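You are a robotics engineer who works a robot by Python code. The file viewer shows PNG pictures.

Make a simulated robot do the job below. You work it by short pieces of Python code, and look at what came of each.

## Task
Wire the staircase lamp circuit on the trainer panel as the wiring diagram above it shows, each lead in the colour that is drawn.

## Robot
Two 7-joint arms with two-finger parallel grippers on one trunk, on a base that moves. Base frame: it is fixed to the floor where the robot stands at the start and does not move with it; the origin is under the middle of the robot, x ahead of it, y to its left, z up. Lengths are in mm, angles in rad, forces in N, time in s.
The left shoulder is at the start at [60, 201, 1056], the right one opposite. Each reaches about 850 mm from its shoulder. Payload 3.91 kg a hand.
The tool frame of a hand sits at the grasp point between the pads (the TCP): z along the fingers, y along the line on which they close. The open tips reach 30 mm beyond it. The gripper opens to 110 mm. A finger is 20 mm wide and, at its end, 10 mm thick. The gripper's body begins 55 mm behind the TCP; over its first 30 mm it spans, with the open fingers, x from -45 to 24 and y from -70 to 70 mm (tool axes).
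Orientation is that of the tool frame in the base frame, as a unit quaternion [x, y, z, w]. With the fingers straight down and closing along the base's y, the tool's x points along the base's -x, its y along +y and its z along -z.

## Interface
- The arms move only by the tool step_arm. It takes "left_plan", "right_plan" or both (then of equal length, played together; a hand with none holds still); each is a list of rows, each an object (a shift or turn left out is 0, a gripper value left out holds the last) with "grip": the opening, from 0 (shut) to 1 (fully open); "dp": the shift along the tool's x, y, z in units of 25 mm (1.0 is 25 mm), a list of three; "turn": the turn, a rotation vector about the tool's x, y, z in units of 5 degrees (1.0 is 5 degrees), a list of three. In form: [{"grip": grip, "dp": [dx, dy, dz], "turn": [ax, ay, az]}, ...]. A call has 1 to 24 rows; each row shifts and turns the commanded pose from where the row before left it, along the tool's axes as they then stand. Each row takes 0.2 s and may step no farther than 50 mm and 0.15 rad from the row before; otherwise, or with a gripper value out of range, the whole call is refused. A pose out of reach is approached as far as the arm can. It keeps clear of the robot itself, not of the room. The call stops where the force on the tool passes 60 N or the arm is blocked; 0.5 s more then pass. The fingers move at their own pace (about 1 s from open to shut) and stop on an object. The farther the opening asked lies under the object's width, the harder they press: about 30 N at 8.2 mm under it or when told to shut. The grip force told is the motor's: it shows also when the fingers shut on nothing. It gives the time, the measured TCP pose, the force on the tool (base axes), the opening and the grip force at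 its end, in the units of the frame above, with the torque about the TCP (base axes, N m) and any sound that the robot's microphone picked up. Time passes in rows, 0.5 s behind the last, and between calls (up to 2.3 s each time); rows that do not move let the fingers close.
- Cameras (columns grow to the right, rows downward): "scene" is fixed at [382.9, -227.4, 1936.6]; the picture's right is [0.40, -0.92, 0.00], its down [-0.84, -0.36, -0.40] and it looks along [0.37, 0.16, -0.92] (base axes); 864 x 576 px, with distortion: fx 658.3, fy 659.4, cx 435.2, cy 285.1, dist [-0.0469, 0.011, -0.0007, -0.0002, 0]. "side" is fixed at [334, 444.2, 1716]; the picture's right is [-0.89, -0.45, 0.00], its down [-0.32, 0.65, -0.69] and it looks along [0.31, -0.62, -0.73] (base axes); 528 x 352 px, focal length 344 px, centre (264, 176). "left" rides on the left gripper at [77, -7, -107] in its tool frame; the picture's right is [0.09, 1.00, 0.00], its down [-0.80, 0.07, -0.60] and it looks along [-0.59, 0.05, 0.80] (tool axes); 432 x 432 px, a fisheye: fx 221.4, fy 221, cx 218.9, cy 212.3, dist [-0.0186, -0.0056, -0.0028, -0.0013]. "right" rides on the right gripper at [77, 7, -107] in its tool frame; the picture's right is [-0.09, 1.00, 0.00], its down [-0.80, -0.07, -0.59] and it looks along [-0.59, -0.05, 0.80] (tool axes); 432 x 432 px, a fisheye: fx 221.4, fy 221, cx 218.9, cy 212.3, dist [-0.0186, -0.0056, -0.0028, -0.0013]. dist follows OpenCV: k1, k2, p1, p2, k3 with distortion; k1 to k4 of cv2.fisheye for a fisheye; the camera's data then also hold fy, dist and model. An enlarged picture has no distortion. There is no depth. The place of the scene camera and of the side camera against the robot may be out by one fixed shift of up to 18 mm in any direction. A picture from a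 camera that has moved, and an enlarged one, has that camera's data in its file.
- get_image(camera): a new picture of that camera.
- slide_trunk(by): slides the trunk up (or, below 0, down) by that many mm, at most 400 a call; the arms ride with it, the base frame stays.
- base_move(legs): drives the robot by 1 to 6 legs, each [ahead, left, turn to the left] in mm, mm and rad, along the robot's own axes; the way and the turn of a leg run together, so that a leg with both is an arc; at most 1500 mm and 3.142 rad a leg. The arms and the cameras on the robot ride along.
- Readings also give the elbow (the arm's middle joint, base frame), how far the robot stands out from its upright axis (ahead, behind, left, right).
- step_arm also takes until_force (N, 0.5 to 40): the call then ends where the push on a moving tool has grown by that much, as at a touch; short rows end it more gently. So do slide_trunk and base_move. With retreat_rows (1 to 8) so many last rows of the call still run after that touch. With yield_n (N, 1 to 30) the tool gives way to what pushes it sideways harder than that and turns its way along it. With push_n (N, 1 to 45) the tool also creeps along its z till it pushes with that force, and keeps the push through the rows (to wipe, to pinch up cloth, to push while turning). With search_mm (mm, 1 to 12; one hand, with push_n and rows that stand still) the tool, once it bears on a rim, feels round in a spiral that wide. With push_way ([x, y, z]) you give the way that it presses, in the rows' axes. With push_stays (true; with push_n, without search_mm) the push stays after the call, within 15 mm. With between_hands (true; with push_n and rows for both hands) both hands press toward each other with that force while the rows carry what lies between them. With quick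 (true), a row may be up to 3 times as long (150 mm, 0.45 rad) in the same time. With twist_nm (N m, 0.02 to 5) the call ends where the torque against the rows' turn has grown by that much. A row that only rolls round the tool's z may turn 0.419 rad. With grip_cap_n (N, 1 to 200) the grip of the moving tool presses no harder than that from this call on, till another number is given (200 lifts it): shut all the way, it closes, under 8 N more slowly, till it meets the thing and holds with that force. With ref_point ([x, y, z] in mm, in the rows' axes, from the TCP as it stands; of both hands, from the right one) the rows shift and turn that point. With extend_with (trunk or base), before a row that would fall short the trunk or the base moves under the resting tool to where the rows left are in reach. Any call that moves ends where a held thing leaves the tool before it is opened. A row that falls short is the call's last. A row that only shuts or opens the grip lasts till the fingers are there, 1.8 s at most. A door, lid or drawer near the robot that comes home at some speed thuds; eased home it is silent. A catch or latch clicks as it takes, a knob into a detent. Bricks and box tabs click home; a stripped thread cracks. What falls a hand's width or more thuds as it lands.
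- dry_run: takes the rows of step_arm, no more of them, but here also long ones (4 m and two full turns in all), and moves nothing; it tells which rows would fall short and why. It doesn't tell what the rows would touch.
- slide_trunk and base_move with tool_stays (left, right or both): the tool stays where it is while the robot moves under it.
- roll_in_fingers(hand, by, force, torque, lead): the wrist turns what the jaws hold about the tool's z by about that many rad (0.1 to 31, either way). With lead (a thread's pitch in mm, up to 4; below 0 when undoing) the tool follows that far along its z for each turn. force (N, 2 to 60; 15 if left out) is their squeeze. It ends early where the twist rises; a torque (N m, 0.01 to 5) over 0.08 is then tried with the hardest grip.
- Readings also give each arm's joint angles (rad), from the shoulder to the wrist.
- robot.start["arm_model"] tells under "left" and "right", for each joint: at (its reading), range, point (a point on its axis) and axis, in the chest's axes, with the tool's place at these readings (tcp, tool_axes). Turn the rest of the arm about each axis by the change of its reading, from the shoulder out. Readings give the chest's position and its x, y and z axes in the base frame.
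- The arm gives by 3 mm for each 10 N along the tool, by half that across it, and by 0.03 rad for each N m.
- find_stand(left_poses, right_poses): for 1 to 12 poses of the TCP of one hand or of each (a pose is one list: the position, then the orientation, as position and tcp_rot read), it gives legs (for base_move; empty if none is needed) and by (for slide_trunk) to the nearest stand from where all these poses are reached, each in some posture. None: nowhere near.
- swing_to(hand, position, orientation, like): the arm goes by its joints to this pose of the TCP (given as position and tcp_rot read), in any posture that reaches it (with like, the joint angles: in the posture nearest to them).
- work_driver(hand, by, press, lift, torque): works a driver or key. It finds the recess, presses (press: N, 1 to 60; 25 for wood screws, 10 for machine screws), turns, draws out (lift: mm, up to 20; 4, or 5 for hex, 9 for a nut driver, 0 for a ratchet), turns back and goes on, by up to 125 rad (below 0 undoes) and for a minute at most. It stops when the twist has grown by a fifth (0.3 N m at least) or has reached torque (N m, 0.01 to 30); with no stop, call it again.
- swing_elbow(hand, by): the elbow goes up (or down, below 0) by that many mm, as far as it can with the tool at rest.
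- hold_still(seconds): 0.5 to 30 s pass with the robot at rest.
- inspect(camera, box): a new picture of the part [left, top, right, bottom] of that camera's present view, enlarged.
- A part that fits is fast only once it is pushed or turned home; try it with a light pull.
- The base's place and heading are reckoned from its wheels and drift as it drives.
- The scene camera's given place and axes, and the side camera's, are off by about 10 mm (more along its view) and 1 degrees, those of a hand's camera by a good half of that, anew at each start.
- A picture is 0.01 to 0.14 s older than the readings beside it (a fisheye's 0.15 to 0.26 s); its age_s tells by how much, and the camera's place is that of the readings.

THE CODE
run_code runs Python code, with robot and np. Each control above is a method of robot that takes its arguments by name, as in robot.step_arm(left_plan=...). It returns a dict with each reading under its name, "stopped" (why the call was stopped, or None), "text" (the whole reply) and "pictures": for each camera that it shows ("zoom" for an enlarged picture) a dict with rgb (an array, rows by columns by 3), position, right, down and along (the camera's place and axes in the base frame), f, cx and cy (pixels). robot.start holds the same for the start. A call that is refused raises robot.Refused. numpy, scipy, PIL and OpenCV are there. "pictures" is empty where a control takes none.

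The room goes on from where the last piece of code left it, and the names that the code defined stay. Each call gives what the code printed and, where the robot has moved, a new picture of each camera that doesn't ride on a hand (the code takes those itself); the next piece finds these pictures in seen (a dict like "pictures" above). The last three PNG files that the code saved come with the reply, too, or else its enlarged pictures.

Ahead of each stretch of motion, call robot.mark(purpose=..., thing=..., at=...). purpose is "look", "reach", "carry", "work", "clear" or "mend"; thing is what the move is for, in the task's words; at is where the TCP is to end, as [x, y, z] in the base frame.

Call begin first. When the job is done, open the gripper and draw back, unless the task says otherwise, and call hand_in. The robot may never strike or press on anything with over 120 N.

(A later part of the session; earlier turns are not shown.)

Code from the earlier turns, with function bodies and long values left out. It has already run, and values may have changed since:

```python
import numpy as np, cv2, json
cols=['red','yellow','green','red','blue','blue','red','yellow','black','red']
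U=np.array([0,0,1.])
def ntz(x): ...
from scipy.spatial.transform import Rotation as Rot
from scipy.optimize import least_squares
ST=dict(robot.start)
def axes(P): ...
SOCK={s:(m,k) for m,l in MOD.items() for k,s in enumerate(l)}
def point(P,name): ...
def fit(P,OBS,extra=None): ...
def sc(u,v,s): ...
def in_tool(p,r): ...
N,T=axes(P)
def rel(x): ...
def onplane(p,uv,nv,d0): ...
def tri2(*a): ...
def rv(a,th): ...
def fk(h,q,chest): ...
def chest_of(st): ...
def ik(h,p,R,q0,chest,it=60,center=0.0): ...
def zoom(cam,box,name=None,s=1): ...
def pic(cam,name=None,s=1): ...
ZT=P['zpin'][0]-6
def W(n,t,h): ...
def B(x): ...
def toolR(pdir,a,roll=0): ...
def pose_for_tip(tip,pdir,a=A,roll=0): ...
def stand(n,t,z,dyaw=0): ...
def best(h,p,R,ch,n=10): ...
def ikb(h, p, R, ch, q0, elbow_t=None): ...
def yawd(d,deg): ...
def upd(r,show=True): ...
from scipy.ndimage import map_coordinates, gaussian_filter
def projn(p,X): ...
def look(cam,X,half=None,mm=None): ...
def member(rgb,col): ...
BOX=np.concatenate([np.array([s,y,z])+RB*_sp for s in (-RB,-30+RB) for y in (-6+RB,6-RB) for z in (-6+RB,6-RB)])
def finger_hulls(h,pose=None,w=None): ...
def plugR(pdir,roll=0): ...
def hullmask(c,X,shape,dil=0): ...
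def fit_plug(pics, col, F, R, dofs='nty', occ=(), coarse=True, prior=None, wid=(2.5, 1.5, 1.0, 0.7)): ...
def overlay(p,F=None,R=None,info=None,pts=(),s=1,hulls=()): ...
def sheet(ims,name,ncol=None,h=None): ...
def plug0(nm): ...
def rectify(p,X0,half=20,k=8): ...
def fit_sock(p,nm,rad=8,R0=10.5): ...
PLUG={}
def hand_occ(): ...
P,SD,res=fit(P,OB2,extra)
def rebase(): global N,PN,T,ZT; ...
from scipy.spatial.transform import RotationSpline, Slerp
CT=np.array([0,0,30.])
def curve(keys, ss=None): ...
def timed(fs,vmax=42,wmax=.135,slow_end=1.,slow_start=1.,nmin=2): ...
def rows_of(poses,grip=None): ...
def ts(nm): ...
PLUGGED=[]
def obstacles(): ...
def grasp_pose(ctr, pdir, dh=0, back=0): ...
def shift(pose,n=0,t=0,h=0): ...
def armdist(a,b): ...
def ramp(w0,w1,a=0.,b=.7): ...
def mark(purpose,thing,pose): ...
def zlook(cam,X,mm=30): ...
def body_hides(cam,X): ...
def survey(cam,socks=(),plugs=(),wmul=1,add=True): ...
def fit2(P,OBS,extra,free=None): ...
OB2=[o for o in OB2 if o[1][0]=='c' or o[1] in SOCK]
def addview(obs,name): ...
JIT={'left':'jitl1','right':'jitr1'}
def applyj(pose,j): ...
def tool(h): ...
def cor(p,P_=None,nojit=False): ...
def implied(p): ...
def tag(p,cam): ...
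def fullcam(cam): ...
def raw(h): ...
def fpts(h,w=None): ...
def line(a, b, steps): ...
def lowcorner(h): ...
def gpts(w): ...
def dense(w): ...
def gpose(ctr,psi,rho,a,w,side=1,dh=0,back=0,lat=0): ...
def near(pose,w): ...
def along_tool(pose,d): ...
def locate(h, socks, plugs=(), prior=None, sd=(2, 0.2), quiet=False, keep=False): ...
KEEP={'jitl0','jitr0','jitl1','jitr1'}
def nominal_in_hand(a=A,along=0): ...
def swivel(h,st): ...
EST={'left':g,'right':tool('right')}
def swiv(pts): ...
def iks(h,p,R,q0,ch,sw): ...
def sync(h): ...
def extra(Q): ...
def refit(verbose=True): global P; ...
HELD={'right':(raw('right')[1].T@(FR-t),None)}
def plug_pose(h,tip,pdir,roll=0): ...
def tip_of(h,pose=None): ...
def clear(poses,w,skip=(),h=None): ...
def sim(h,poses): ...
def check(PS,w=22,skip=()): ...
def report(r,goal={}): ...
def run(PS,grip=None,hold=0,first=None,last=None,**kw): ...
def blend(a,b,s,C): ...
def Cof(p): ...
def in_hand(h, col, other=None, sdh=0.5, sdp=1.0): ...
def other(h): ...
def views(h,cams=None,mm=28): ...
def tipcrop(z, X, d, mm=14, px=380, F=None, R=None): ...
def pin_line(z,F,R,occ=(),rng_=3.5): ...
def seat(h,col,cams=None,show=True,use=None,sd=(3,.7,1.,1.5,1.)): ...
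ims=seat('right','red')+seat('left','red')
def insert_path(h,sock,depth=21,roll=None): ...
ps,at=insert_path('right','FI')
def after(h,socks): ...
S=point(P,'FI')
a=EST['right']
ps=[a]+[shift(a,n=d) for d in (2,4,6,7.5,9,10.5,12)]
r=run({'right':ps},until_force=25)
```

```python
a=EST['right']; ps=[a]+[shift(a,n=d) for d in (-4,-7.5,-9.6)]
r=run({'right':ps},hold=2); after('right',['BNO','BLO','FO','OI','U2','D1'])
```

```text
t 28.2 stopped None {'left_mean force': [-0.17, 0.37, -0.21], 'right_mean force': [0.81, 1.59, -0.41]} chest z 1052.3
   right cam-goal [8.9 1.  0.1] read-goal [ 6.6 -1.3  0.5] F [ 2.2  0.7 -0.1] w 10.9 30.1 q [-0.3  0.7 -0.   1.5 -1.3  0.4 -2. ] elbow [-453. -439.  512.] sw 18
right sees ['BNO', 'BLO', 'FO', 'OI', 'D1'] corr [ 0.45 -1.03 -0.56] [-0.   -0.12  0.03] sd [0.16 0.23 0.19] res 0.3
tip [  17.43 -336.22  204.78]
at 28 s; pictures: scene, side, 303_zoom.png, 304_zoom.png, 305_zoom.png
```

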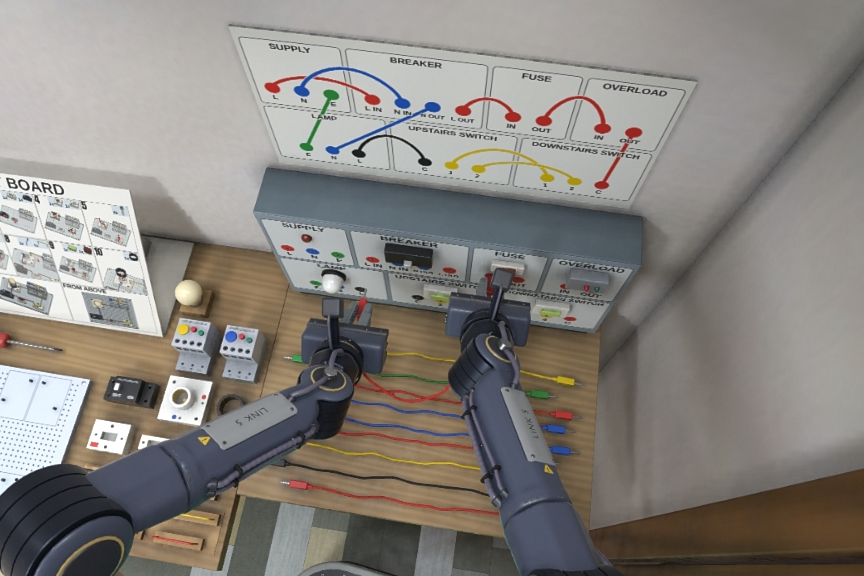

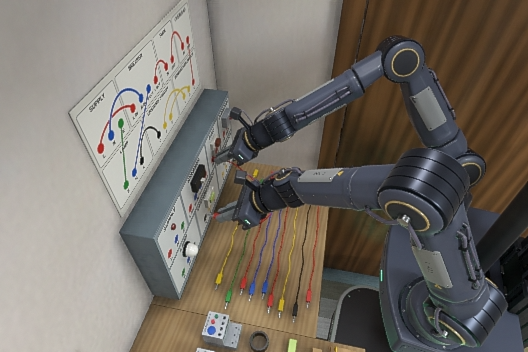

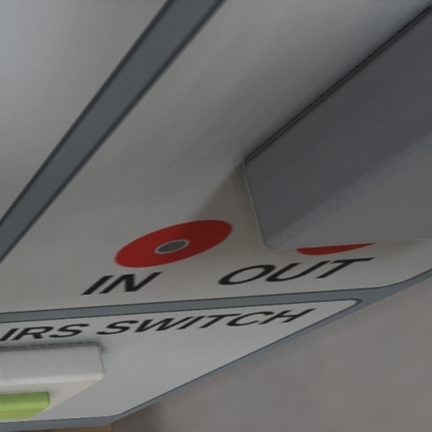

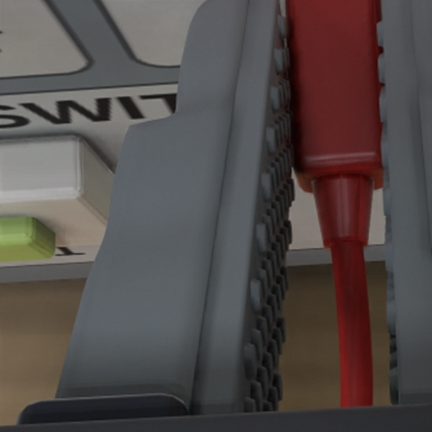

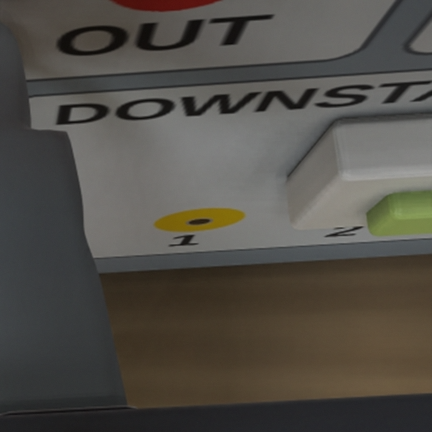

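```python
PLUGGED.append('FI'); HELD['right']=None
a=EST['right']; rw=pose_for_tip(W(-95,-535,100),yawd(N,-38))
r1=along_tool(a,-32); r2=blend(a,rw,.45,W(-105,-430,215))
l0=EST['left']; lp=plug_pose('left',point(P,'BLO')-N*12,N); lm=blend(l0,lp,.6,W(-62,-235,206))
PS,sn=timed({'right':curve([a,r1,r2,rw],[0,.2,.6,1]),'left':curve([l0,l0,lm,lp],[0,.25,.75,1])},vmax=34,wmax=.12)
if check(PS,skip=('plugFI',)):
    mark('carry','red lead into BREAKER L OUT',lp); r=run(PS,first={'right':22})
    o,_=locate('left',['BLI','BNI','BNO','BLO','FO','OI','UC','U1','U2','D1'],prior=P[JIT['left']],keep=True); EST['left']=tool('left')
    ims=seat('left','red',('left','side','scene')); print(B(point(P,'BLO')))
    sheet(ims+[pic('left')['rgb'],pic('right')['rgb']],'z1.png',5,300)
```

```text
rows 11 arms apart 137 at 2 R elbow t -481
   right {'panel': (8.4, 0), 'fuse': (11.2, 1)} ikerr 0.0 q end [-0.1  0.8 -0.   1.8 -1.9  0.7 -0.9] min J4 J5 J6 J7 [ 1.47 -1.92  0.36 -2.02]
   left {'panel': (12.0, 11)} ikerr 0.0 q end [-0.6  0.8 -0.1  1.5 -1.4  0.7 -1.6] min J4 J5 J6 J7 [ 1.45 -1.69  0.52 -1.58]
t 31.5 stopped None {} chest z 1052.1
   right cam-goal [-2.7 -1.3  0.8] read-goal [-2.4 -2.7  1.9] F [-0.5 -0.1 -0.6] w 22.1 0.1 q [-0.4  0.8 -0.3  1.8 -1.9  0.6 -0.9] elbow [-448. -431.  507.] sw 6
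   left cam-goal [ 0.2  0.2 -0.3] read-goal [-1.1  0.6  0.5] F [-0.1 -0.2  0. ] w 11.0 29.9 q [-0.6  0.8 -0.   1.5 -1.4  0.7 -1.6] elbow [-410.  -69.  514.] sw -16
left sees ['BLI', 'BNI', 'BNO', 'BLO', 'FO', 'OI', 'UC', 'D1'] corr [-1.06 -0.13 -0.39] [ 0.06  0.05 -0.14] sd [0.13 0.22 0.17] res 0.3
left [('left', [-0.25, 0.1], np.float64(0.72)), ('side', [-0.35, 0.2], np.float64(0.68)), ('scene', [-0.4, 0.1], np.float64(0.75))]
  seat [ 2.29  0.25 -1.7 ] tip [ 2.29  0.39 -1.74] rot [-0.   0.1  0.4] res 0.5 tip at [ -12.93 -271.08  204.2 ]
[   0.   -271.15  204.78]
at 32 s; pictures: scene, side, z1.png
```

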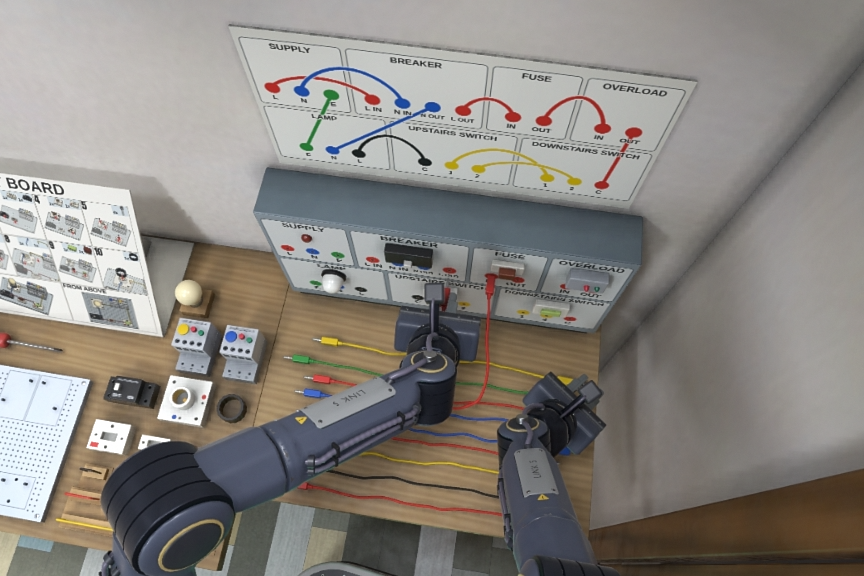

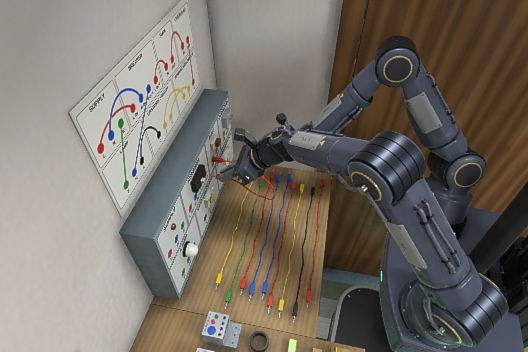

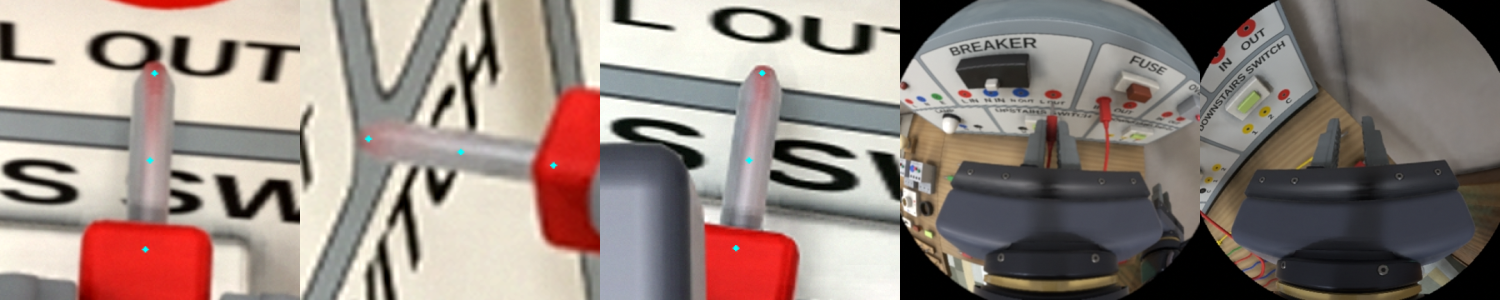

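```python
def push_in(h,sock,thing,over=8.,uf=27):
    ps,at=insert_path(h,sock,depth=0); ps=ps[:-8]+[at(d) for d in (-1.5,1,5,9.5,14,18,21.5,17.5+over-1.2,17.5+over,17.5+over,21,17.5)]
    mark('work',thing,at(17.5)); r=run({h:ps},until_force=uf)
    near_=sorted([s for s in SOCK if s not in PLUGGED and s!=sock],key=lambda s:np.linalg.norm(point(P,s)-point(P,sock)))[:7]
    locate(h,near_,prior=P[JIT[h]] if not r['stopped'] else None); EST[h]=tool(h); S=point(P,sock); d=B(tip_of(h))-B(S); print('tip rel. socket',d)
    ok=r['stopped'] is None and 'snap' in str(r.get('heard')) and d[0]>16.3
    if ok: PLUGGED.append(sock)
    print('HOME' if ok else 'CHECK')
    return ok,[tipcrop(look(c,S-N*8,mm=30),S-N*8,None,mm=25,px=260)[0] for c in(h,'side','scene')]
ok,ims=push_in('left','BLO','red lead into BREAKER L OUT'); sheet(ims,'z1.png')
```

```text
t 34.6 stopped None {'heard': 'snap'} chest z 1052.1
   left cam-goal [ 0.1 -0.4 -0.4] read-goal [-0.4 -1.6  0.6] F [-2.4  0.4  3.1] w 11.0 29.7 q [-0.5  0.9 -0.   1.3 -1.3  0.7 -1.7] elbow [-395.  -67.  499.] sw -17
left sees ['BLI', 'UC'] corr [-1.57 -0.35  1.56] [ 0.18 -0.02 -0.21] sd [0.48 0.69 0.58] res 0.3
tip rel. socket [16.02 -0.8   1.07]
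CHECK
at 35 s; pictures: scene, side, z1.png
```

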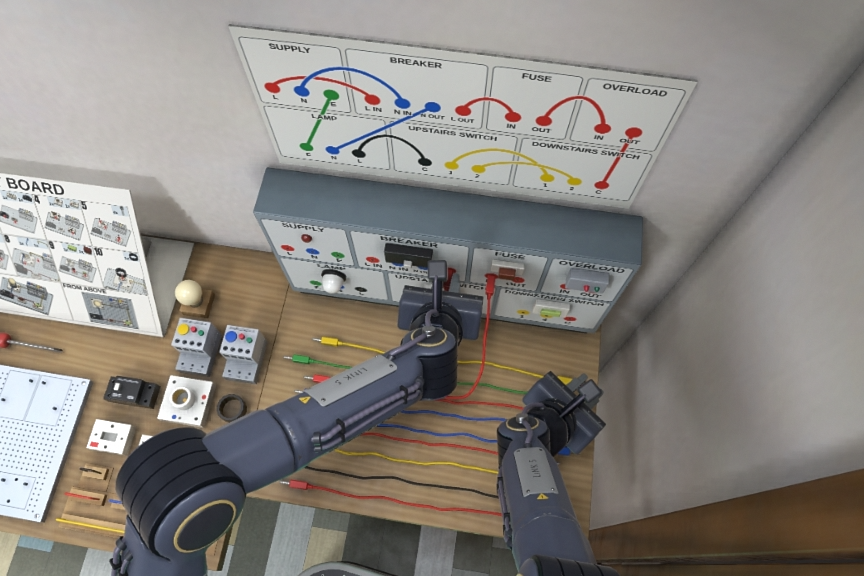

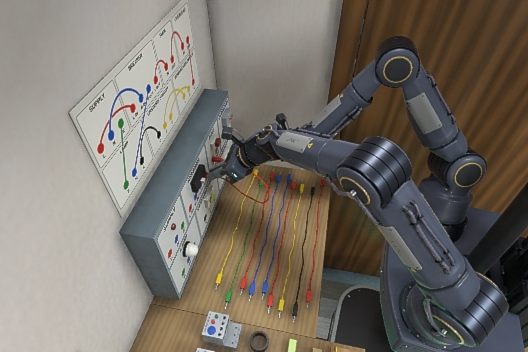

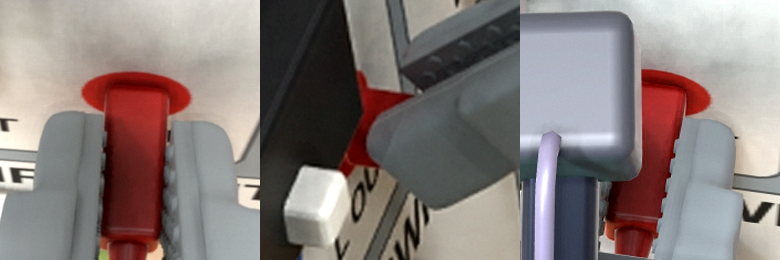

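```python
PLUGGED.append('BLO')
za=zoom('scene',[400,260,560,420],'z1.png'); zb=zoom('side',[195,130,295,220],'z2.png',1.6)
for h in (60,100,140): print(h,B(onplane(tag(dict(seen['scene']),'scene'),(466,400),U,ZT+h)))
```

```text
60 [-161.18 -324.77   60.  ]
100 [-170.74 -324.2   100.  ]
140 [-180.3  -323.63  140.  ]
at 35 s; pictures: z1.png, z2.png
```

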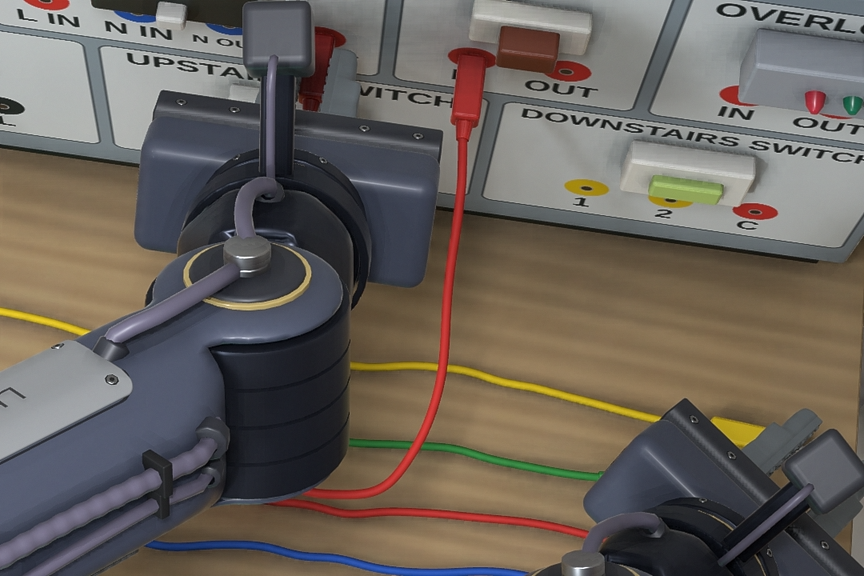

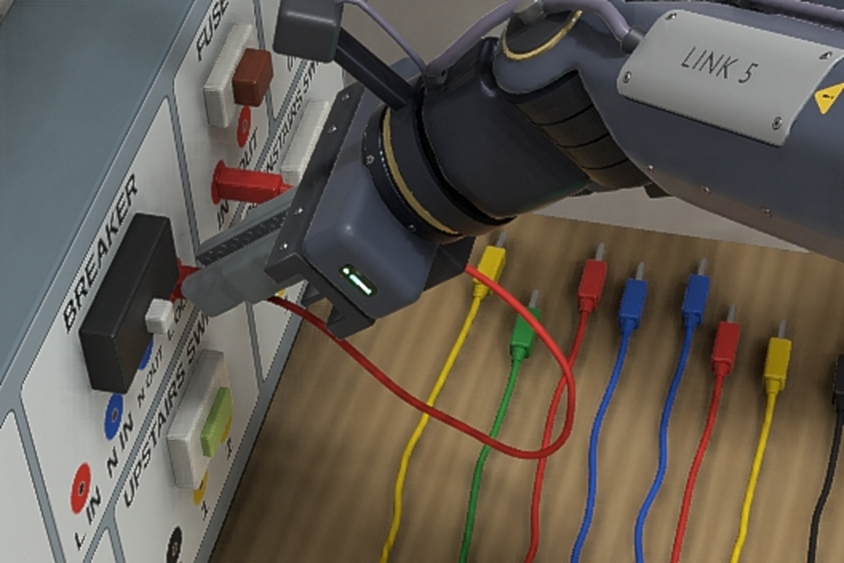

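```python
HELD['left']=None; EST['left']=plug_pose_last=ps_last=None
P[JIT['left']]=P[[k for k in P if k.startswith('jitl') and k.endswith('d')][-1]].copy(); EST['left']=tool('left')
print(B(Cof(EST['left'])),B(Cof(EST['right'])))
def pre_of(g,side,up=34,back=10,out=6): 
    pd=g[1][:,2]*[1,1,0]; pd/=np.linalg.norm(pd); return g[0]+U*up-pd*back-N*out,g[1]
gR=gpose(point(P,'cR1'),24,0,40,30,side=-1); pre=pre_of(gR,-1)
a=EST['left']; lw=pose_for_tip(W(-70,-25,85),yawd(T,-52))
l1=along_tool(a,-32); l2=blend(a,lw,.45,W(-105,-150,210))
r0_=EST['right']
PS,sn=timed({'left':curve([a,l1,l2,lw],[0,.2,.58,1]),'right':curve([r0_,r0_,pre],[0,.45,1])},vmax=36,wmax=.12)
if check(PS,30,skip=('plugBLO',)):
    mark('reach','yellow lead nearest the panel, right plug',pre); r=run(PS,{'right':30},first={'left':22})
    sheet([pic('left')['rgb'],pic('right')['rgb']],'z1.png',2,432)
```

```text
[ -15.3  -271.3   208.11] [-119.03 -516.22  102.7 ]
rows 11 arms apart 174 at 2 R elbow t -430
   left {'panel': (8.7, 0), 'breaker': (9.1, 1)} ikerr 0.0 q end [-0.3  0.8 -0.1  1.8 -1.7  1.  -0.8] min J4 J5 J6 J7 [ 1.35 -1.68  0.69 -1.68]
   right {} ikerr 0.0 q end [-0.4  1.1 -0.3  1.4 -1.3  1.  -0.9] min J4 J5 J6 J7 [ 1.39 -1.86  0.58 -0.91]
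t 38.7 stopped None {} chest z 1052.5
   left cam-goal [-0.2 -0.4 -0.4] read-goal [-0.  -0.8  0.5] F [ 0.   0.8 -0.3] w 21.6 0.1 q [-0.5  0.9 -0.3  1.8 -1.6  0.8 -0.8] elbow [-390.  -57.  499.] sw -7
   right cam-goal [-2.7 -1.   2.7] read-goal [-3.4 -3.1  2.6] F [0.2 0.  0.7] w 29.5 0.0 q [-0.4  1.1 -0.3  1.4 -1.3  1.  -0.9] elbow [-375. -375.  430.] sw 6
at 39 s; pictures: scene, side, z1.png
```

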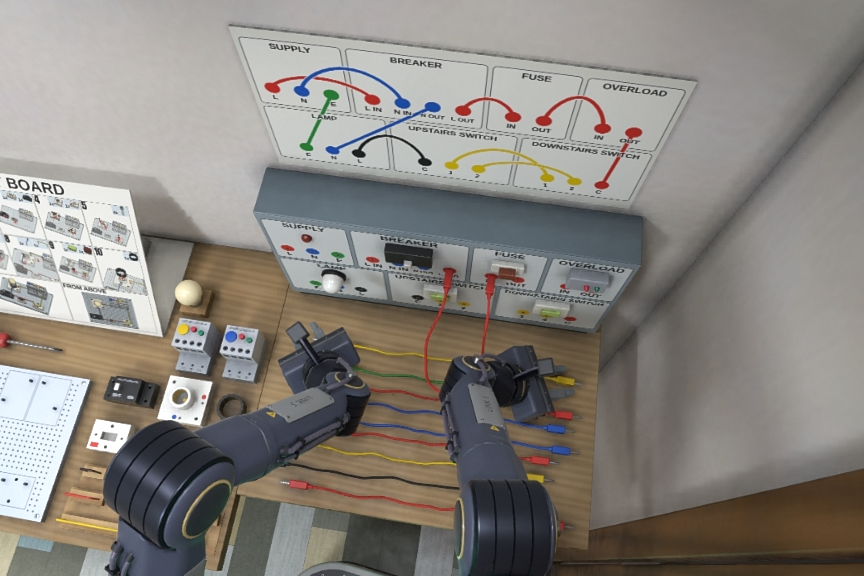

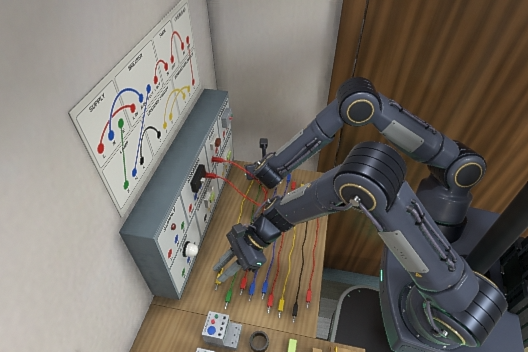

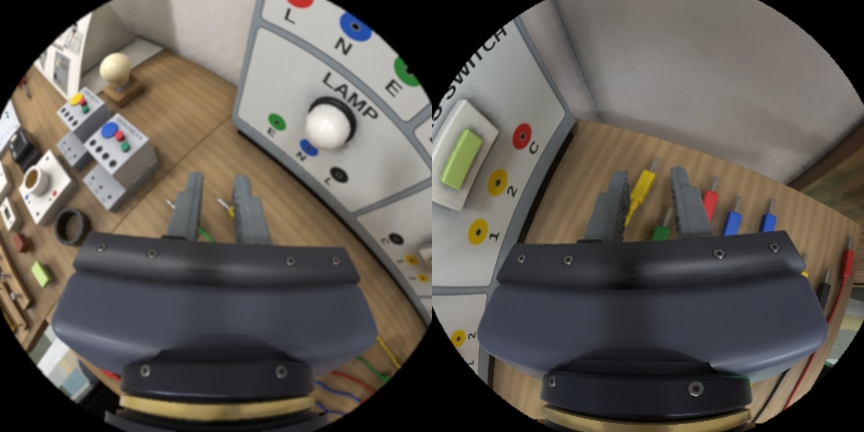

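```python
def free_socks(h,n=8):
    c=Cof(EST[h]); return sorted([s for s in SOCK if s not in PLUGGED],key=lambda s:np.linalg.norm(point(P,s)-c))[:n]
def find(h,nm,coarse=10,yaw=0):
    R=rv(U,np.radians(yaw))@PLUG[nm]; X=point(P,'c'+nm); F=X+15*R[:,0]; z=look(h,X+5*R[:,0],mm=36)
    F2,R2,inf=fit_plug([z],cols[int(nm[1])],F,R,occ=finger_hulls(h),coarse=coarse,wid=(3,2.5,1.5,1,.7))
    c=F2-15*R2[:,0]; side=1 if nm[0]=='L' else -1; yw=np.degrees(np.arctan2(R2[:,0]@N,side*R2[:,0]@T))
    print(nm,'at',B(c)[:2],'moved',(B(c)-B(X))[:2],'yaw',round(yw,1),inf['n'],inf['med'])
    return c,R2,yw,inf,overlay(z,F2,R2,pts=fpts(h))
def loc(h,plugs=(),keep=False):
    locate(h,free_socks(h),plugs,prior=P[JIT[h]],sd=(1.5,.2),keep=keep); EST[h]=tool(h)
def descend(h,g,w,thing):
    a=EST[h]; f=curve([a,shift(g,h=17),shift(g,h=3.5)],[0,.62,1]); n=int(np.ceil((np.linalg.norm(Cof(a)-Cof(g))+3)/4.8))
    s=np.linspace(0,1,200); p,_=f(s); L=np.r_[0,np.cumsum(np.linalg.norm(np.diff(p,axis=0),axis=1))]
    ps=list(zip(*f(np.interp(np.linspace(0,L[-1],n+1),L,s))))+[shift(g,h=x) for x in (1.6,0,-1.4,-2.8,-4)]
    cl=clear(ps,w); print(cl); assert all(v[0]>3 for k,v in cl.items() if k!='table(fing)')
    mark('reach',thing,g); r=run({h:ps},{h:w},until_force=3); EST[h]=g; sync(h)
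    return r
def straddle(h,nm,c,R):
    z=look(h,c,half=40); F=c+15*R[:,0]; F3,R3,inf=fit_plug([z],cols[int(nm[1])],F,R,occ=finger_hulls(h),coarse=4); print('seen off',(B(F3)-B(F))[:2],inf['n'],inf['med'])
    return overlay(z,F3,R3,pts=fpts(h))
loc('right'); c,R,yw,inf,im=find('right','R1'); assert inf['n']>60 and inf['med']<.45
g=gpose(c,22,0,40,29,side=-1); r=descend('right',g,29,'yellow lead nearest the panel, right plug')
sheet([im,straddle('right','R1',c,R)],'z1.png',2,300)
```

```text
right sees ['DC', 'D2', 'D1', 'U2'] corr [ 1.55 -0.81 -1.91] [ 0.26 -0.32  0.37] sd [0.39 0.21 0.5 ] res 0.8
R1 at [ -88.99 -492.09] moved [1.02 0.63] yaw -4.5 95 0.16
{'table(fing)': (-4.0, 14)}
t 41.9 stopped stopped in row 14 (right hand): the force on the tool changed by as much as was asked; the commanded pose now lies on the row's line, as far along as the tool got {} chest z 1052.4
   right cam-goal [-0.4  0.8  4.3] read-goal [-0.1 -1.5  4.3] F [0.6 0.4 0. ] w 29.5 0.1 q [-0.3  1.2 -0.3  1.3 -1.3  1.  -0.9] elbow [-361. -373.  394.] sw 5
seen off [-0.16 -0.85] 111 0.24
at 42 s; pictures: scene, side, z1.png
```

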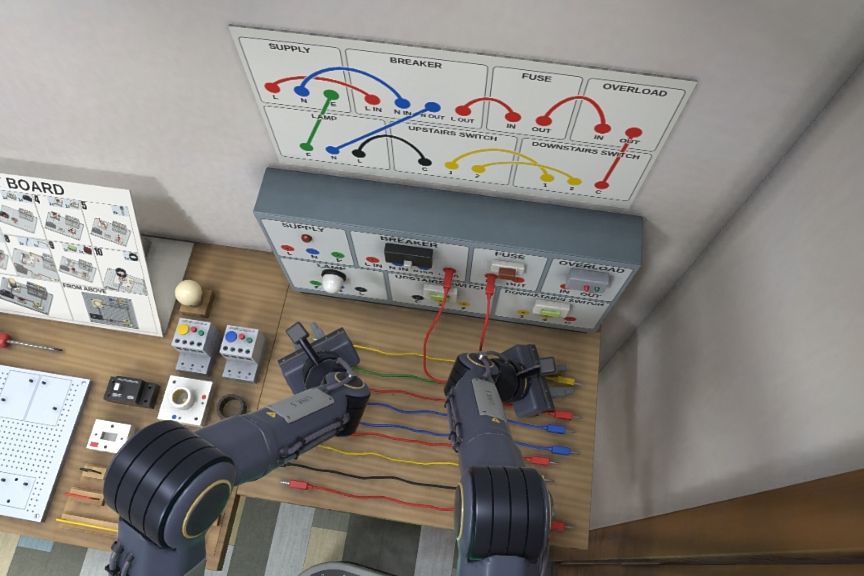

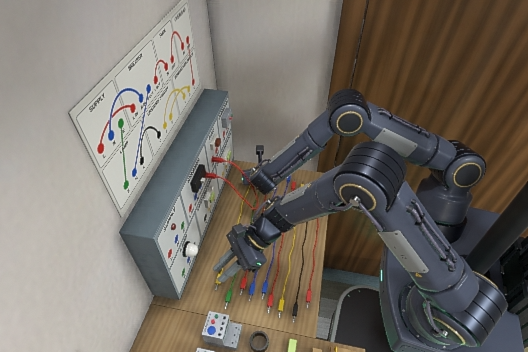

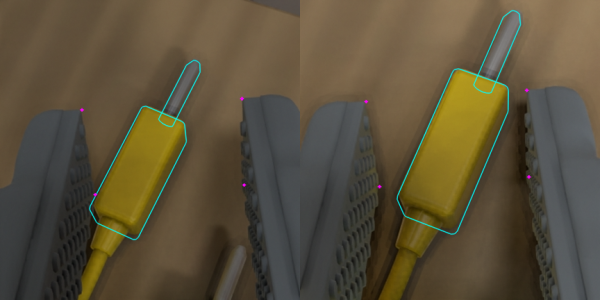

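```python
def tail_of(h,pose): f,r=HELD[h]; return pose[0]+pose[1]@(f-38*r[:,0])
HELD['right']=nominal_in_hand(along=1); HELD['right']=(HELD['right'][0]-.55*HELD['right'][1][:,2],HELD['right'][1])
a=EST['right']; hold=plug_pose('right',W(-50,-465,45),yawd(N,-20)); up=blend(a,hold,.15,Cof(a)+U*24+T*8)
gL=gpose(point(P,'cL1')-T*5,26,0,40,26); pre=pre_of(gL,1); l0=EST['left']
PS,sn=timed({'right':curve([a,up,hold,hold],[0,.25,.85,1]),'left':curve([l0,l0,pre],[0,.2,1])},vmax=30,wmax=.12)
print('cable span',np.linalg.norm(tail_of('right',hold)-point(P,'cL1')+T*23))
if check(PS,26):
    mark('carry','yellow lead for switch terminals 1 to 1',hold); r=run(PS,{'left':27},first={'right':0})
    loc('left'); c,R,yw,inf,im=find('left','L1',12,-6); loc('right')
    sheet([im,pic('left')['rgb'],pic('right')['rgb']],'z1.png',3,360)
```

```text
cable span 355.436174785503
rows 11 arms apart 171 at 11 R elbow t -417
   right {'table(fing)': (-0.6, 0)} ikerr 0.0 q end [-0.3  0.9 -0.3  1.8 -2.4  0.5 -0.6] min J4 J5 J6 J7 [ 1.29 -2.37  0.47 -0.91]
   left {} ikerr 0.0 q end [-0.4  1.2 -0.2  1.2 -1.1  1.2 -0.9] min J4 J5 J6 J7 [ 1.23 -1.58  0.83 -0.89]
t 45.4 stopped None {} chest z 1052.5
   right cam-goal [-1.8  1.8 -1.1] read-goal [-1.4  0.3  1.4] F [-0.   0.2  0.5] w 10.8 30.1 q [-0.3  0.9 -0.3  1.8 -2.3  0.5 -0.6] elbow [-407. -426.  471.] sw 7
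   left cam-goal [-0.6  0.7  1. ] read-goal [-1.9 -1.2 -0.3] F [-0.2  0.1 -1.2] w 26.6 0.0 q [-0.4  1.2 -0.2  1.2 -1.1  1.2 -0.9] elbow [-336. -117.  410.] sw -8
left sees ['LN', 'LL', 'LE'] corr [-0.23 -1.09 -1.36] [ 0.14 -0.07  0.09] sd [0.39 0.36 0.55] res 0.2
L1 at [-79.93 -73.92] moved [-21.51  -1.58] yaw -4.6 45 0.17
right sees ['D2', 'DC', 'D1', 'U2', 'U1'] corr [ 0.24 -1.27  1.73] [0.04 0.14 0.19] sd [0.36 0.19 0.45] res 0.2
at 46 s; pictures: scene, side, z1.png
```

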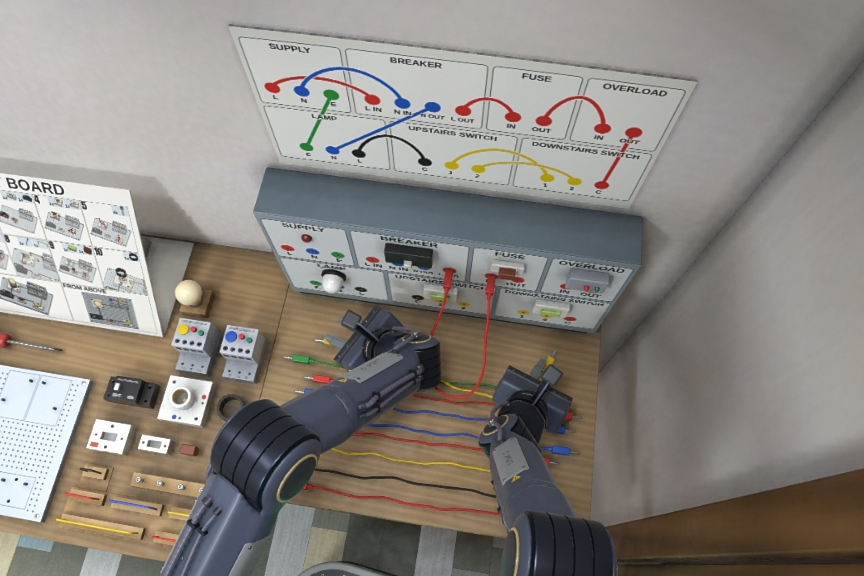

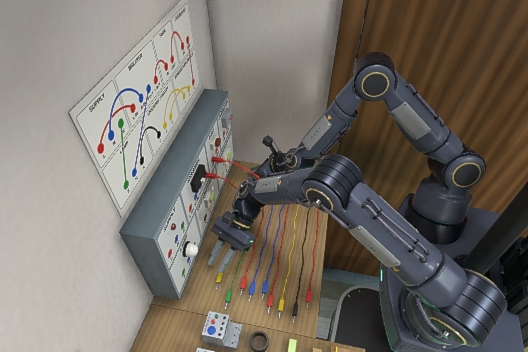

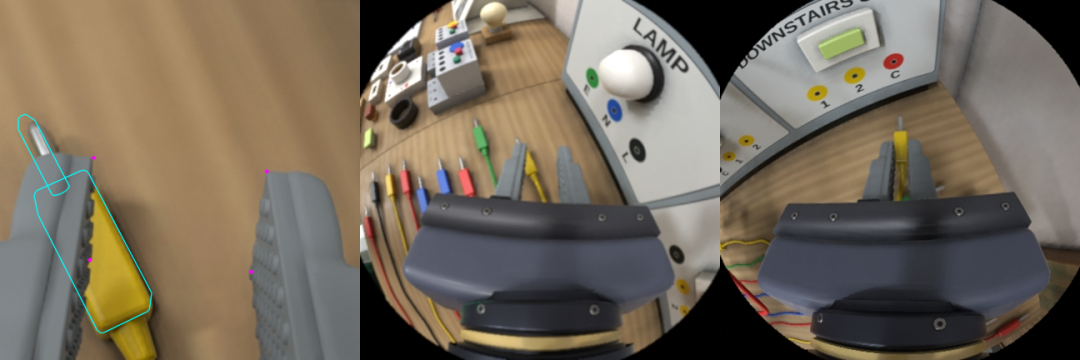

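```python
F=c+15*R[:,0]; zs=[look('left',c,mm=36),look('side',c,mm=36)]
F2,R2,inf=fit_plug(zs,'yellow',F,R,occ=finger_hulls('left'),coarse=False,wid=(3.5,2.5,1.5,1,.7)); c=F2-15*R2[:,0]; R=R2; yw=np.degrees(np.arctan2(R[:,0]@N,R[:,0]@T)); print(B(c),yw,inf['n'],inf['med'])
ims=[overlay(z,F2,R2) for z in zs]
assert inf['n']>70 and inf['med']<.4
g=gpose(c,18,0,40,27); r=descend('left',g,27,'yellow lead nearest the panel, left plug')
sheet(ims+[straddle('left','L1',c,R)],'z1.png',3,300)
```

```text
[-79.91 -76.18   6.  ] -3.3014458174439287 146 0.22
{'table(fing)': (-4.0, 14)}
t 48.7 stopped stopped in row 14 (left hand): the force on the tool changed by as much as was asked; the commanded pose now lies on the row's line, as far along as the tool got {} chest z 1052.4
   left cam-goal [-0.1  0.4  3.8] read-goal [ 0.6 -0.5  5.1] F [-0.5  0.2 -0.1] w 26.6 0.1 q [-0.4  1.3 -0.2  1.2 -1.1  1.3 -0.8] elbow [-326. -119.  379.] sw -8
seen off [-0.91  0.53] 107 0.22
at 49 s; pictures: scene, side, z1.png
```

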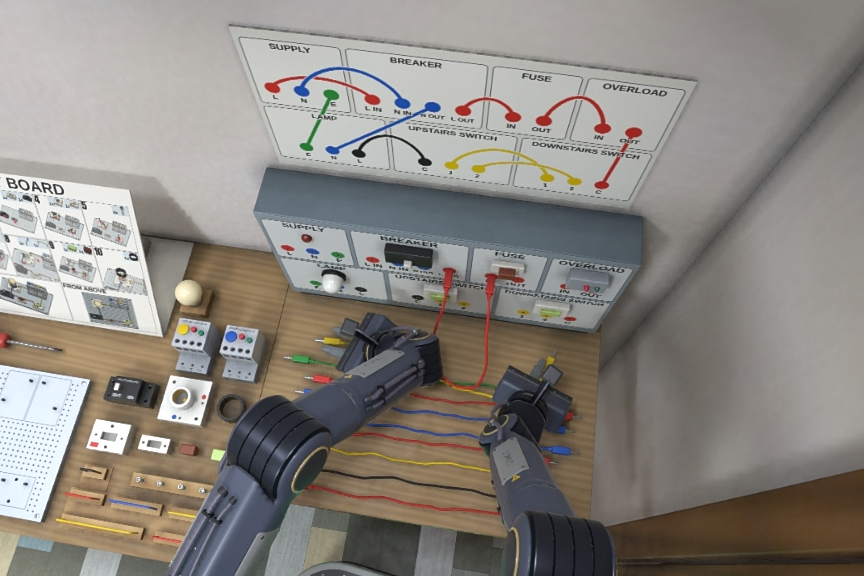

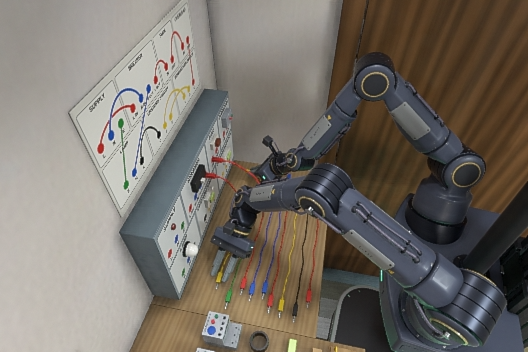

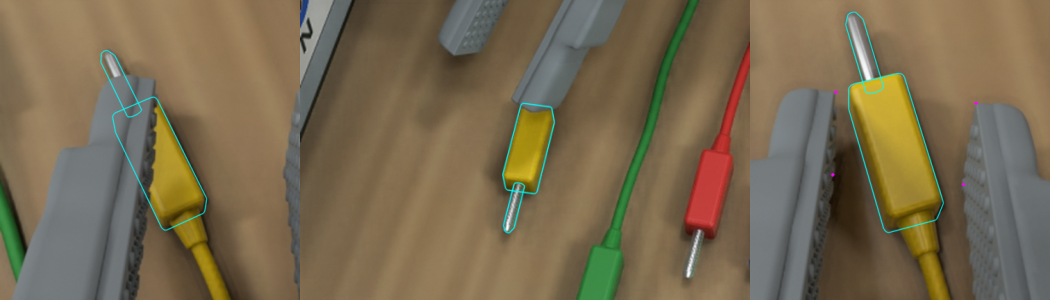

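```python
def fresh(h,along=1.): f,r=nominal_in_hand(along=along); HELD[h]=(f-.55*r[:,2],r)
fresh('left'); ims=seat('right','yellow',('right','side','scene'))
l0=EST['left']; r0_=EST['right']
lw=plug_pose('left',W(-50,-170,90),N); rp=plug_pose('right',point(P,'D1')-N*12,N,-12)
l1=blend(l0,lw,.15,Cof(l0)+U*26-T*8-N*4); rm=blend(r0_,rp,.6,W(-72,-418,72))
PS,sn=timed({'left':curve([l0,l1,lw],[0,.28,1]),'right':curve([r0_,r0_,rm,rp],[0,.15,.65,1])},vmax=30,wmax=.12)
if check(PS):
    mark('carry','yellow lead into DOWNSTAIRS SWITCH 1',rp); r=run(PS,first={'left':0})
    loc('left',keep=True); loc('right',keep=True); ims=seat('right','yellow')+seat('left','yellow'); print(B(point(P,'D1')))
    sheet(ims,'z1.png',8,190); sheet([pic('left')['rgb'],pic('right')['rgb']],'z2.png')
```

```text
right [('right', [0.1, 0.0], np.float64(0.61)), ('side', [-1.65, -1.2], np.float64(0.72)), ('scene', [0.05, -0.1], np.float64(0.72))]
  seat [ 3.79 -0.12  1.23] tip [ 3.73 -0.22  2.71] rot [ 0.  -4.7 -0.3] res 2.1 tip at [ -49.12 -465.61   48.82]
rows 13 arms apart 154 at 6 R elbow t -424
   left {'table(fing)': (-0.6, 0)} ikerr 0.0 q end [-0.5  0.9 -0.3  1.9 -2.1  0.5 -0.7] min J4 J5 J6 J7 [ 1.15 -2.14  0.52 -0.84]
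   right {'panel': (12.0, 13)} ikerr 0.0 q end [-0.4  0.9 -0.3  1.6 -2.   0.3 -1.3] min J4 J5 J6 J7 [ 1.61 -2.35  0.3  -1.33]
t 52.3 stopped None {} chest z 1052.5
   left cam-goal [0.1 1.4 0.1] read-goal [0.3 1.4 0.9] F [-0.7 -0.3  0.2] w 11.1 30.1 q [-0.5  0.8 -0.3  1.9 -2.1  0.5 -0.8] elbow [-399.  -62.  507.] sw -8
   right cam-goal [-0.7  1.3 -0.2] read-goal [-0.1  0.8  0.8] F [-0.3 -0.4  0.2] w 10.8 29.7 q [-0.5  1.  -0.5  1.6 -2.2  0.2 -1. ] elbow [-418. -357.  479.] sw -5
left sees ['UC', 'LL', 'BNO', 'U2'] corr [ 0.04  1.34 -0.95] [-0.08 -0.18  1.56] sd [0.26 0.31 0.25] res 0.7
right sees ['D1', 'D2', 'DC', 'U2', 'U1'] corr [ 0.15 -1.6  -0.2 ] [ 0.37  0.27 -0.39] sd [0.2  0.26 0.31] res 0.3
right [('right', [0.25, -0.1], np.float64(0.79)), ('left', [0.2, 1.2], np.float64(0.35)), ('side', [1.8, 0.6], np.float64(0.75)), ('scene', [0.5, -0.1], np.float64(0.8))]
  seat [ 4.06 -0.21  1.67] tip [ 4.06 -0.21  2.02] rot [-0.  -1.1 -0. ] res 4.9 tip at [ -12.27 -401.99   73.65]
left [('left', [-0.3, 0.0], np.float64(0.64)), ('side', [-2.4, -0.3], np.float64(0.53)), ('scene', [-2.05, -0.3], np.float64(0.69))]
  seat [1.46 0.11 1.99] tip [1.46 0.02 2.47] rot [-0.  -1.5 -0.3] res 7.3 tip at [ -49.43 -165.81   92.08]
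[   0.   -401.24   74.75]
at 52 s; pictures: scene, side, z1.png, z2.png
```

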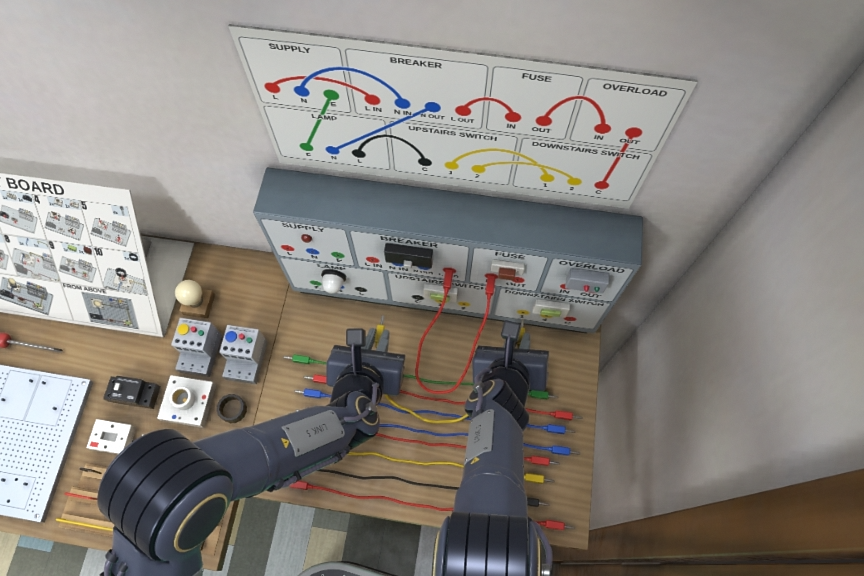

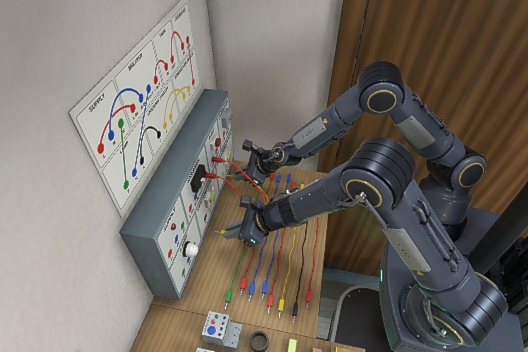

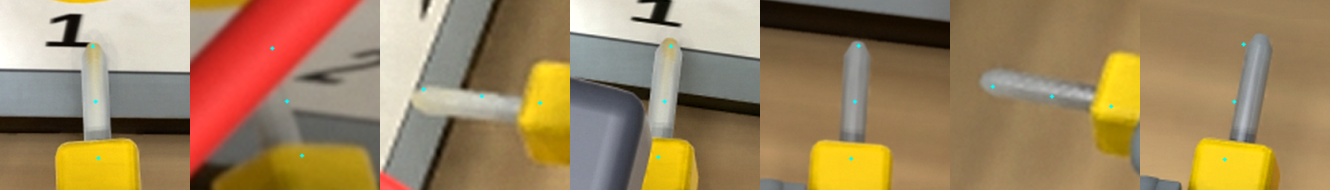

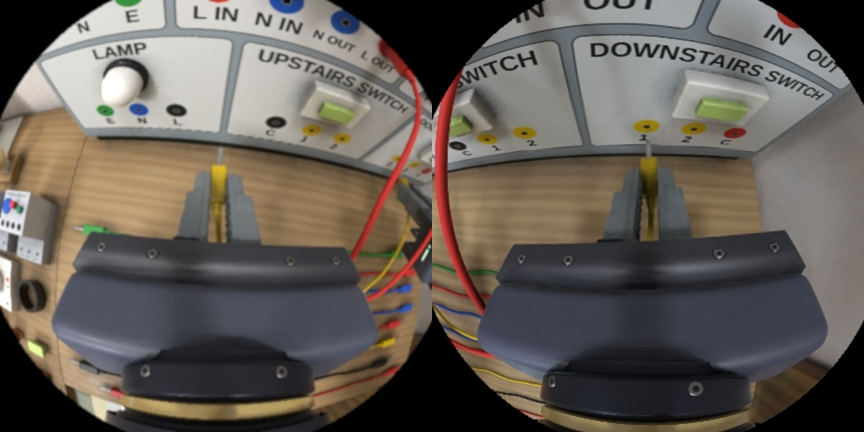

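```python
def dropkeep(key):
    global OB2
    OB2=[o for o in OB2 if o[0].get('jit')!=key]; KEEP.discard(key)
for h in EST: dropkeep(JIT[h])
def loc(h,plugs=(),keep=False,n=10):
    j=P[JIT[h]]; socks=sorted([s for s in SOCK if s not in PLUGGED],key=lambda s:np.linalg.norm(point(P,s)-Cof(EST[h])-U*40))[:n]
    o,_=locate(h,socks,plugs,prior=np.r_[np.clip(j[:3],-3,3)*.5,0,0,0],sd=(1.3,.13),keep=keep); EST[h]=tool(h); return o
for h in ('left','right'):
    fresh(h,2); loc(h,keep=True,n=14)
ims=seat('right','yellow',('right','side','scene'))+seat('left','yellow',('left','side','scene')); print(B(point(P,'D1')))
sheet(ims,'z1.png',6)
```

```text
left sees ['LL', 'UC', 'BNO', 'LN', 'U1', 'U2'] corr [ 0.05  1.26 -0.79] [-0.08 -0.08  1.6 ] sd [0.19 0.23 0.19] res 0.7
right sees ['D1', 'D2', 'DC', 'U2', 'U1', 'UC'] corr [ 0.01 -1.35 -0.29] [ 0.28  0.05 -0.45] sd [0.19 0.21 0.26] res 0.6
right [('right', [0.15, -0.1], np.float64(0.8)), ('side', [0.15, 0.0], np.float64(0.75)), ('scene', [0.4, 0.1], np.float64(0.79))]
  seat [ 5.16 -0.06 -0.52] tip [ 5.16 -0.08 -0.52] rot [-0.  -0.  -0.1] res 0.8 tip at [ -11.44 -402.27   71.16]
left [('left', [-0.3, 0.0], np.float64(0.64)), ('side', [-2.4, -0.3], np.float64(0.55)), ('scene', [-2.1, -0.3], np.float64(0.69))]
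  seat [1.48 0.16 2.01] tip [1.48 0.08 2.49] rot [ 0.  -1.5 -0.3] res 7.4 tip at [ -49.43 -165.79   92.17]
[   0.   -401.24   74.75]
at 52 s; pictures: z1.png
```

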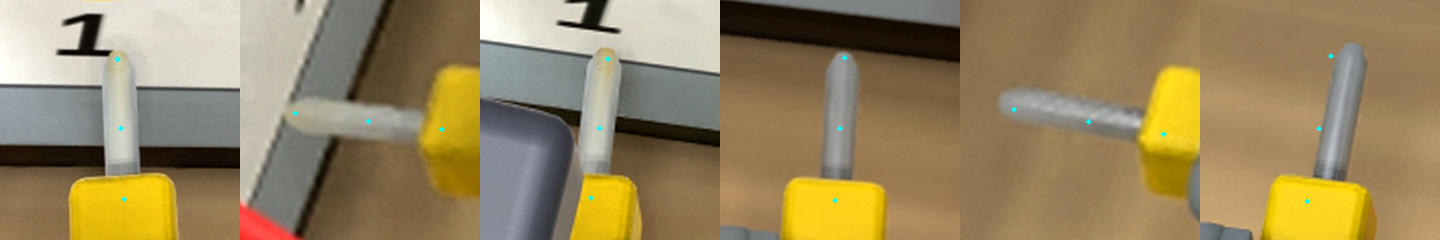

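```python
dropkeep(JIT['left']); jsave=P[JIT['left']].copy(); P[JIT['left']]=np.zeros(6)
o,i1=survey('scene',['SL','SN','SE','BLI','LE','LL','UC','U2','D1','DC'])
o,i2=survey('left',['LE','LN','LL','UC','U1','U2','BLI','BNI','BNO','D1'])
t,R=tool('left'); z=look('left',t+R@CT,half=36)
print('cam vs reading',np.degrees(Rot.from_matrix(raw('left')[1]@Rot.from_quat(ST['left_tcp_rot']).as_matrix().T).as_rotvec()),'vs goal',np.degrees(Rot.from_matrix(raw('left')[1]@lw[1].T).as_rotvec()))
x,Rf,_,_=fk('left',ST['left_joint angles'],chest_of(ST)); print('vs fk',np.degrees(Rot.from_matrix(raw('left')[1]@Rf.T).as_rotvec()))
sheet(i2+[overlay(z,pts=fpts('left'))],'z1.png',6,240)
```

```text
scene SL [-0.06 -0.07] 10.53 120 | scene SN [-0.03 -0.12] 10.53 120 | scene SE [-0.06 -0.  ] 10.52 120 | scene BLI [ 0.01 -0.18] 10.53 120 | scene LE [-0.08 -0.06] 10.52 120 | scene LL [-0.04 -0.09] 10.55 120 | scene UC [0.02 0.03] 10.55 120 | scene U2 [0.03 0.05] 10.53 120 | scene D1 [0.02 0.1 ] 10.53 120 | scene DC [0.04 0.05] 10.53 118 | 
left LN [-5.64  3.8 ] 10.24 120 | left LL [-4.52  2.38] 10.35 120 | left UC [-4.79 -1.44] 10.64 120 | left U1 [-6.06 -2.96] 10.75 120 | left U2 [-8.16 -4.61] 10.82 120 | left BNO [-5.23  0.03] 10.69 120 | 
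cam vs reading [-0.1  -0.1   0.08] vs goal [-0.45  0.14  0.13]
vs fk [-0.03  0.07  0.13]
at 52 s; pictures: z1.png
```

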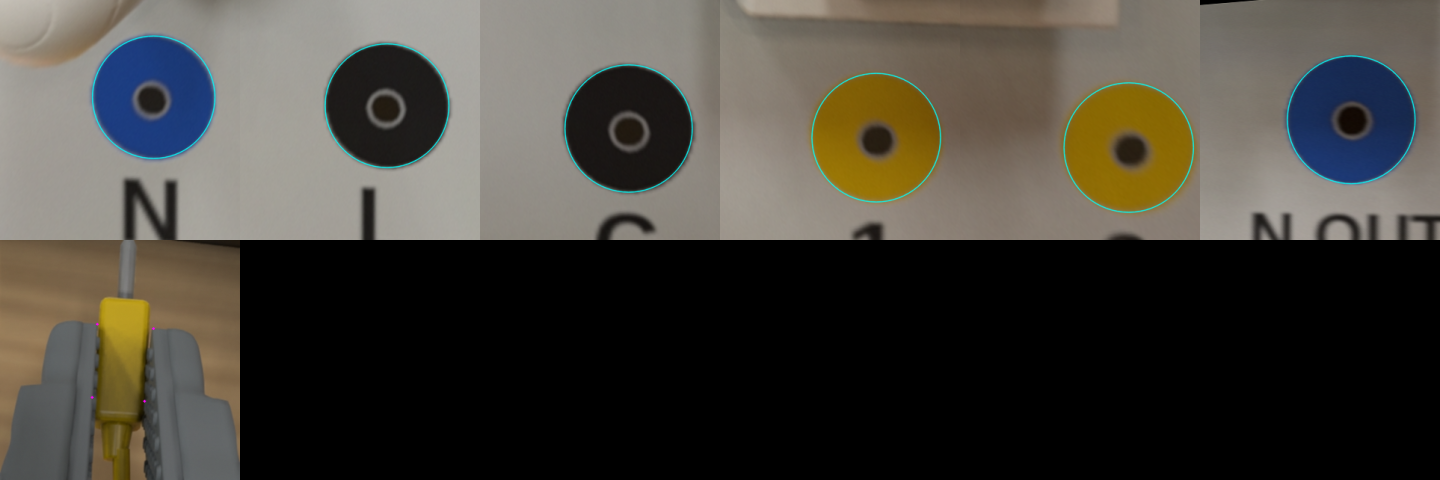

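```python
dropkeep(JIT['right'])
r=upd(robot.hold_still(seconds=.5)); 
for h in ('left','right'):
    P[JIT[h]]=np.zeros(6); fresh(h,3); loc(h,keep=True,n=14)
ims=seat('right','yellow',('right','side','scene'))+seat('left','yellow',('left','side','scene')); print(B(point(P,'D1')))
sheet(ims,'z1.png',6)
```

```text
left sees ['LL', 'UC', 'BNO', 'LN', 'U1', 'LE', 'U2'] corr [ 0.26 -0.31  0.27] [ 0.12 -0.01 -0.19] sd [0.17 0.19 0.18] res 0.4
right sees ['D1', 'D2', 'DC', 'U2', 'U1', 'UC'] corr [ 0.76 -1.78  0.86] [-0.01 -0.02  0.06] sd [0.17 0.18 0.23] res 0.3
right [('right', [0.15, -0.1], np.float64(0.79)), ('side', [0.2, 0.0], np.float64(0.75)), ('scene', [0.1, 0.1], np.float64(0.8))]
  seat [ 5.21 -0.09 -0.66] tip [ 5.21 -0.11 -0.68] rot [ 0.   0.1 -0.1] res 0.5 tip at [ -10.74 -402.01   70.93]
left [('left', [-0.25, 0.0], np.float64(0.64)), ('side', [-0.25, 0.1], np.float64(0.52)), ('scene', [-0.05, 0.0], np.float64(0.69))]
  seat [ 2.44  0.07 -0.4 ] tip [ 2.44  0.08 -0.43] rot [-0.   0.1  0. ] res 0.5 tip at [ -48.25 -169.36   90.49]
[   0.   -401.24   74.75]
at 53 s; pictures: scene, side, z1.png
```

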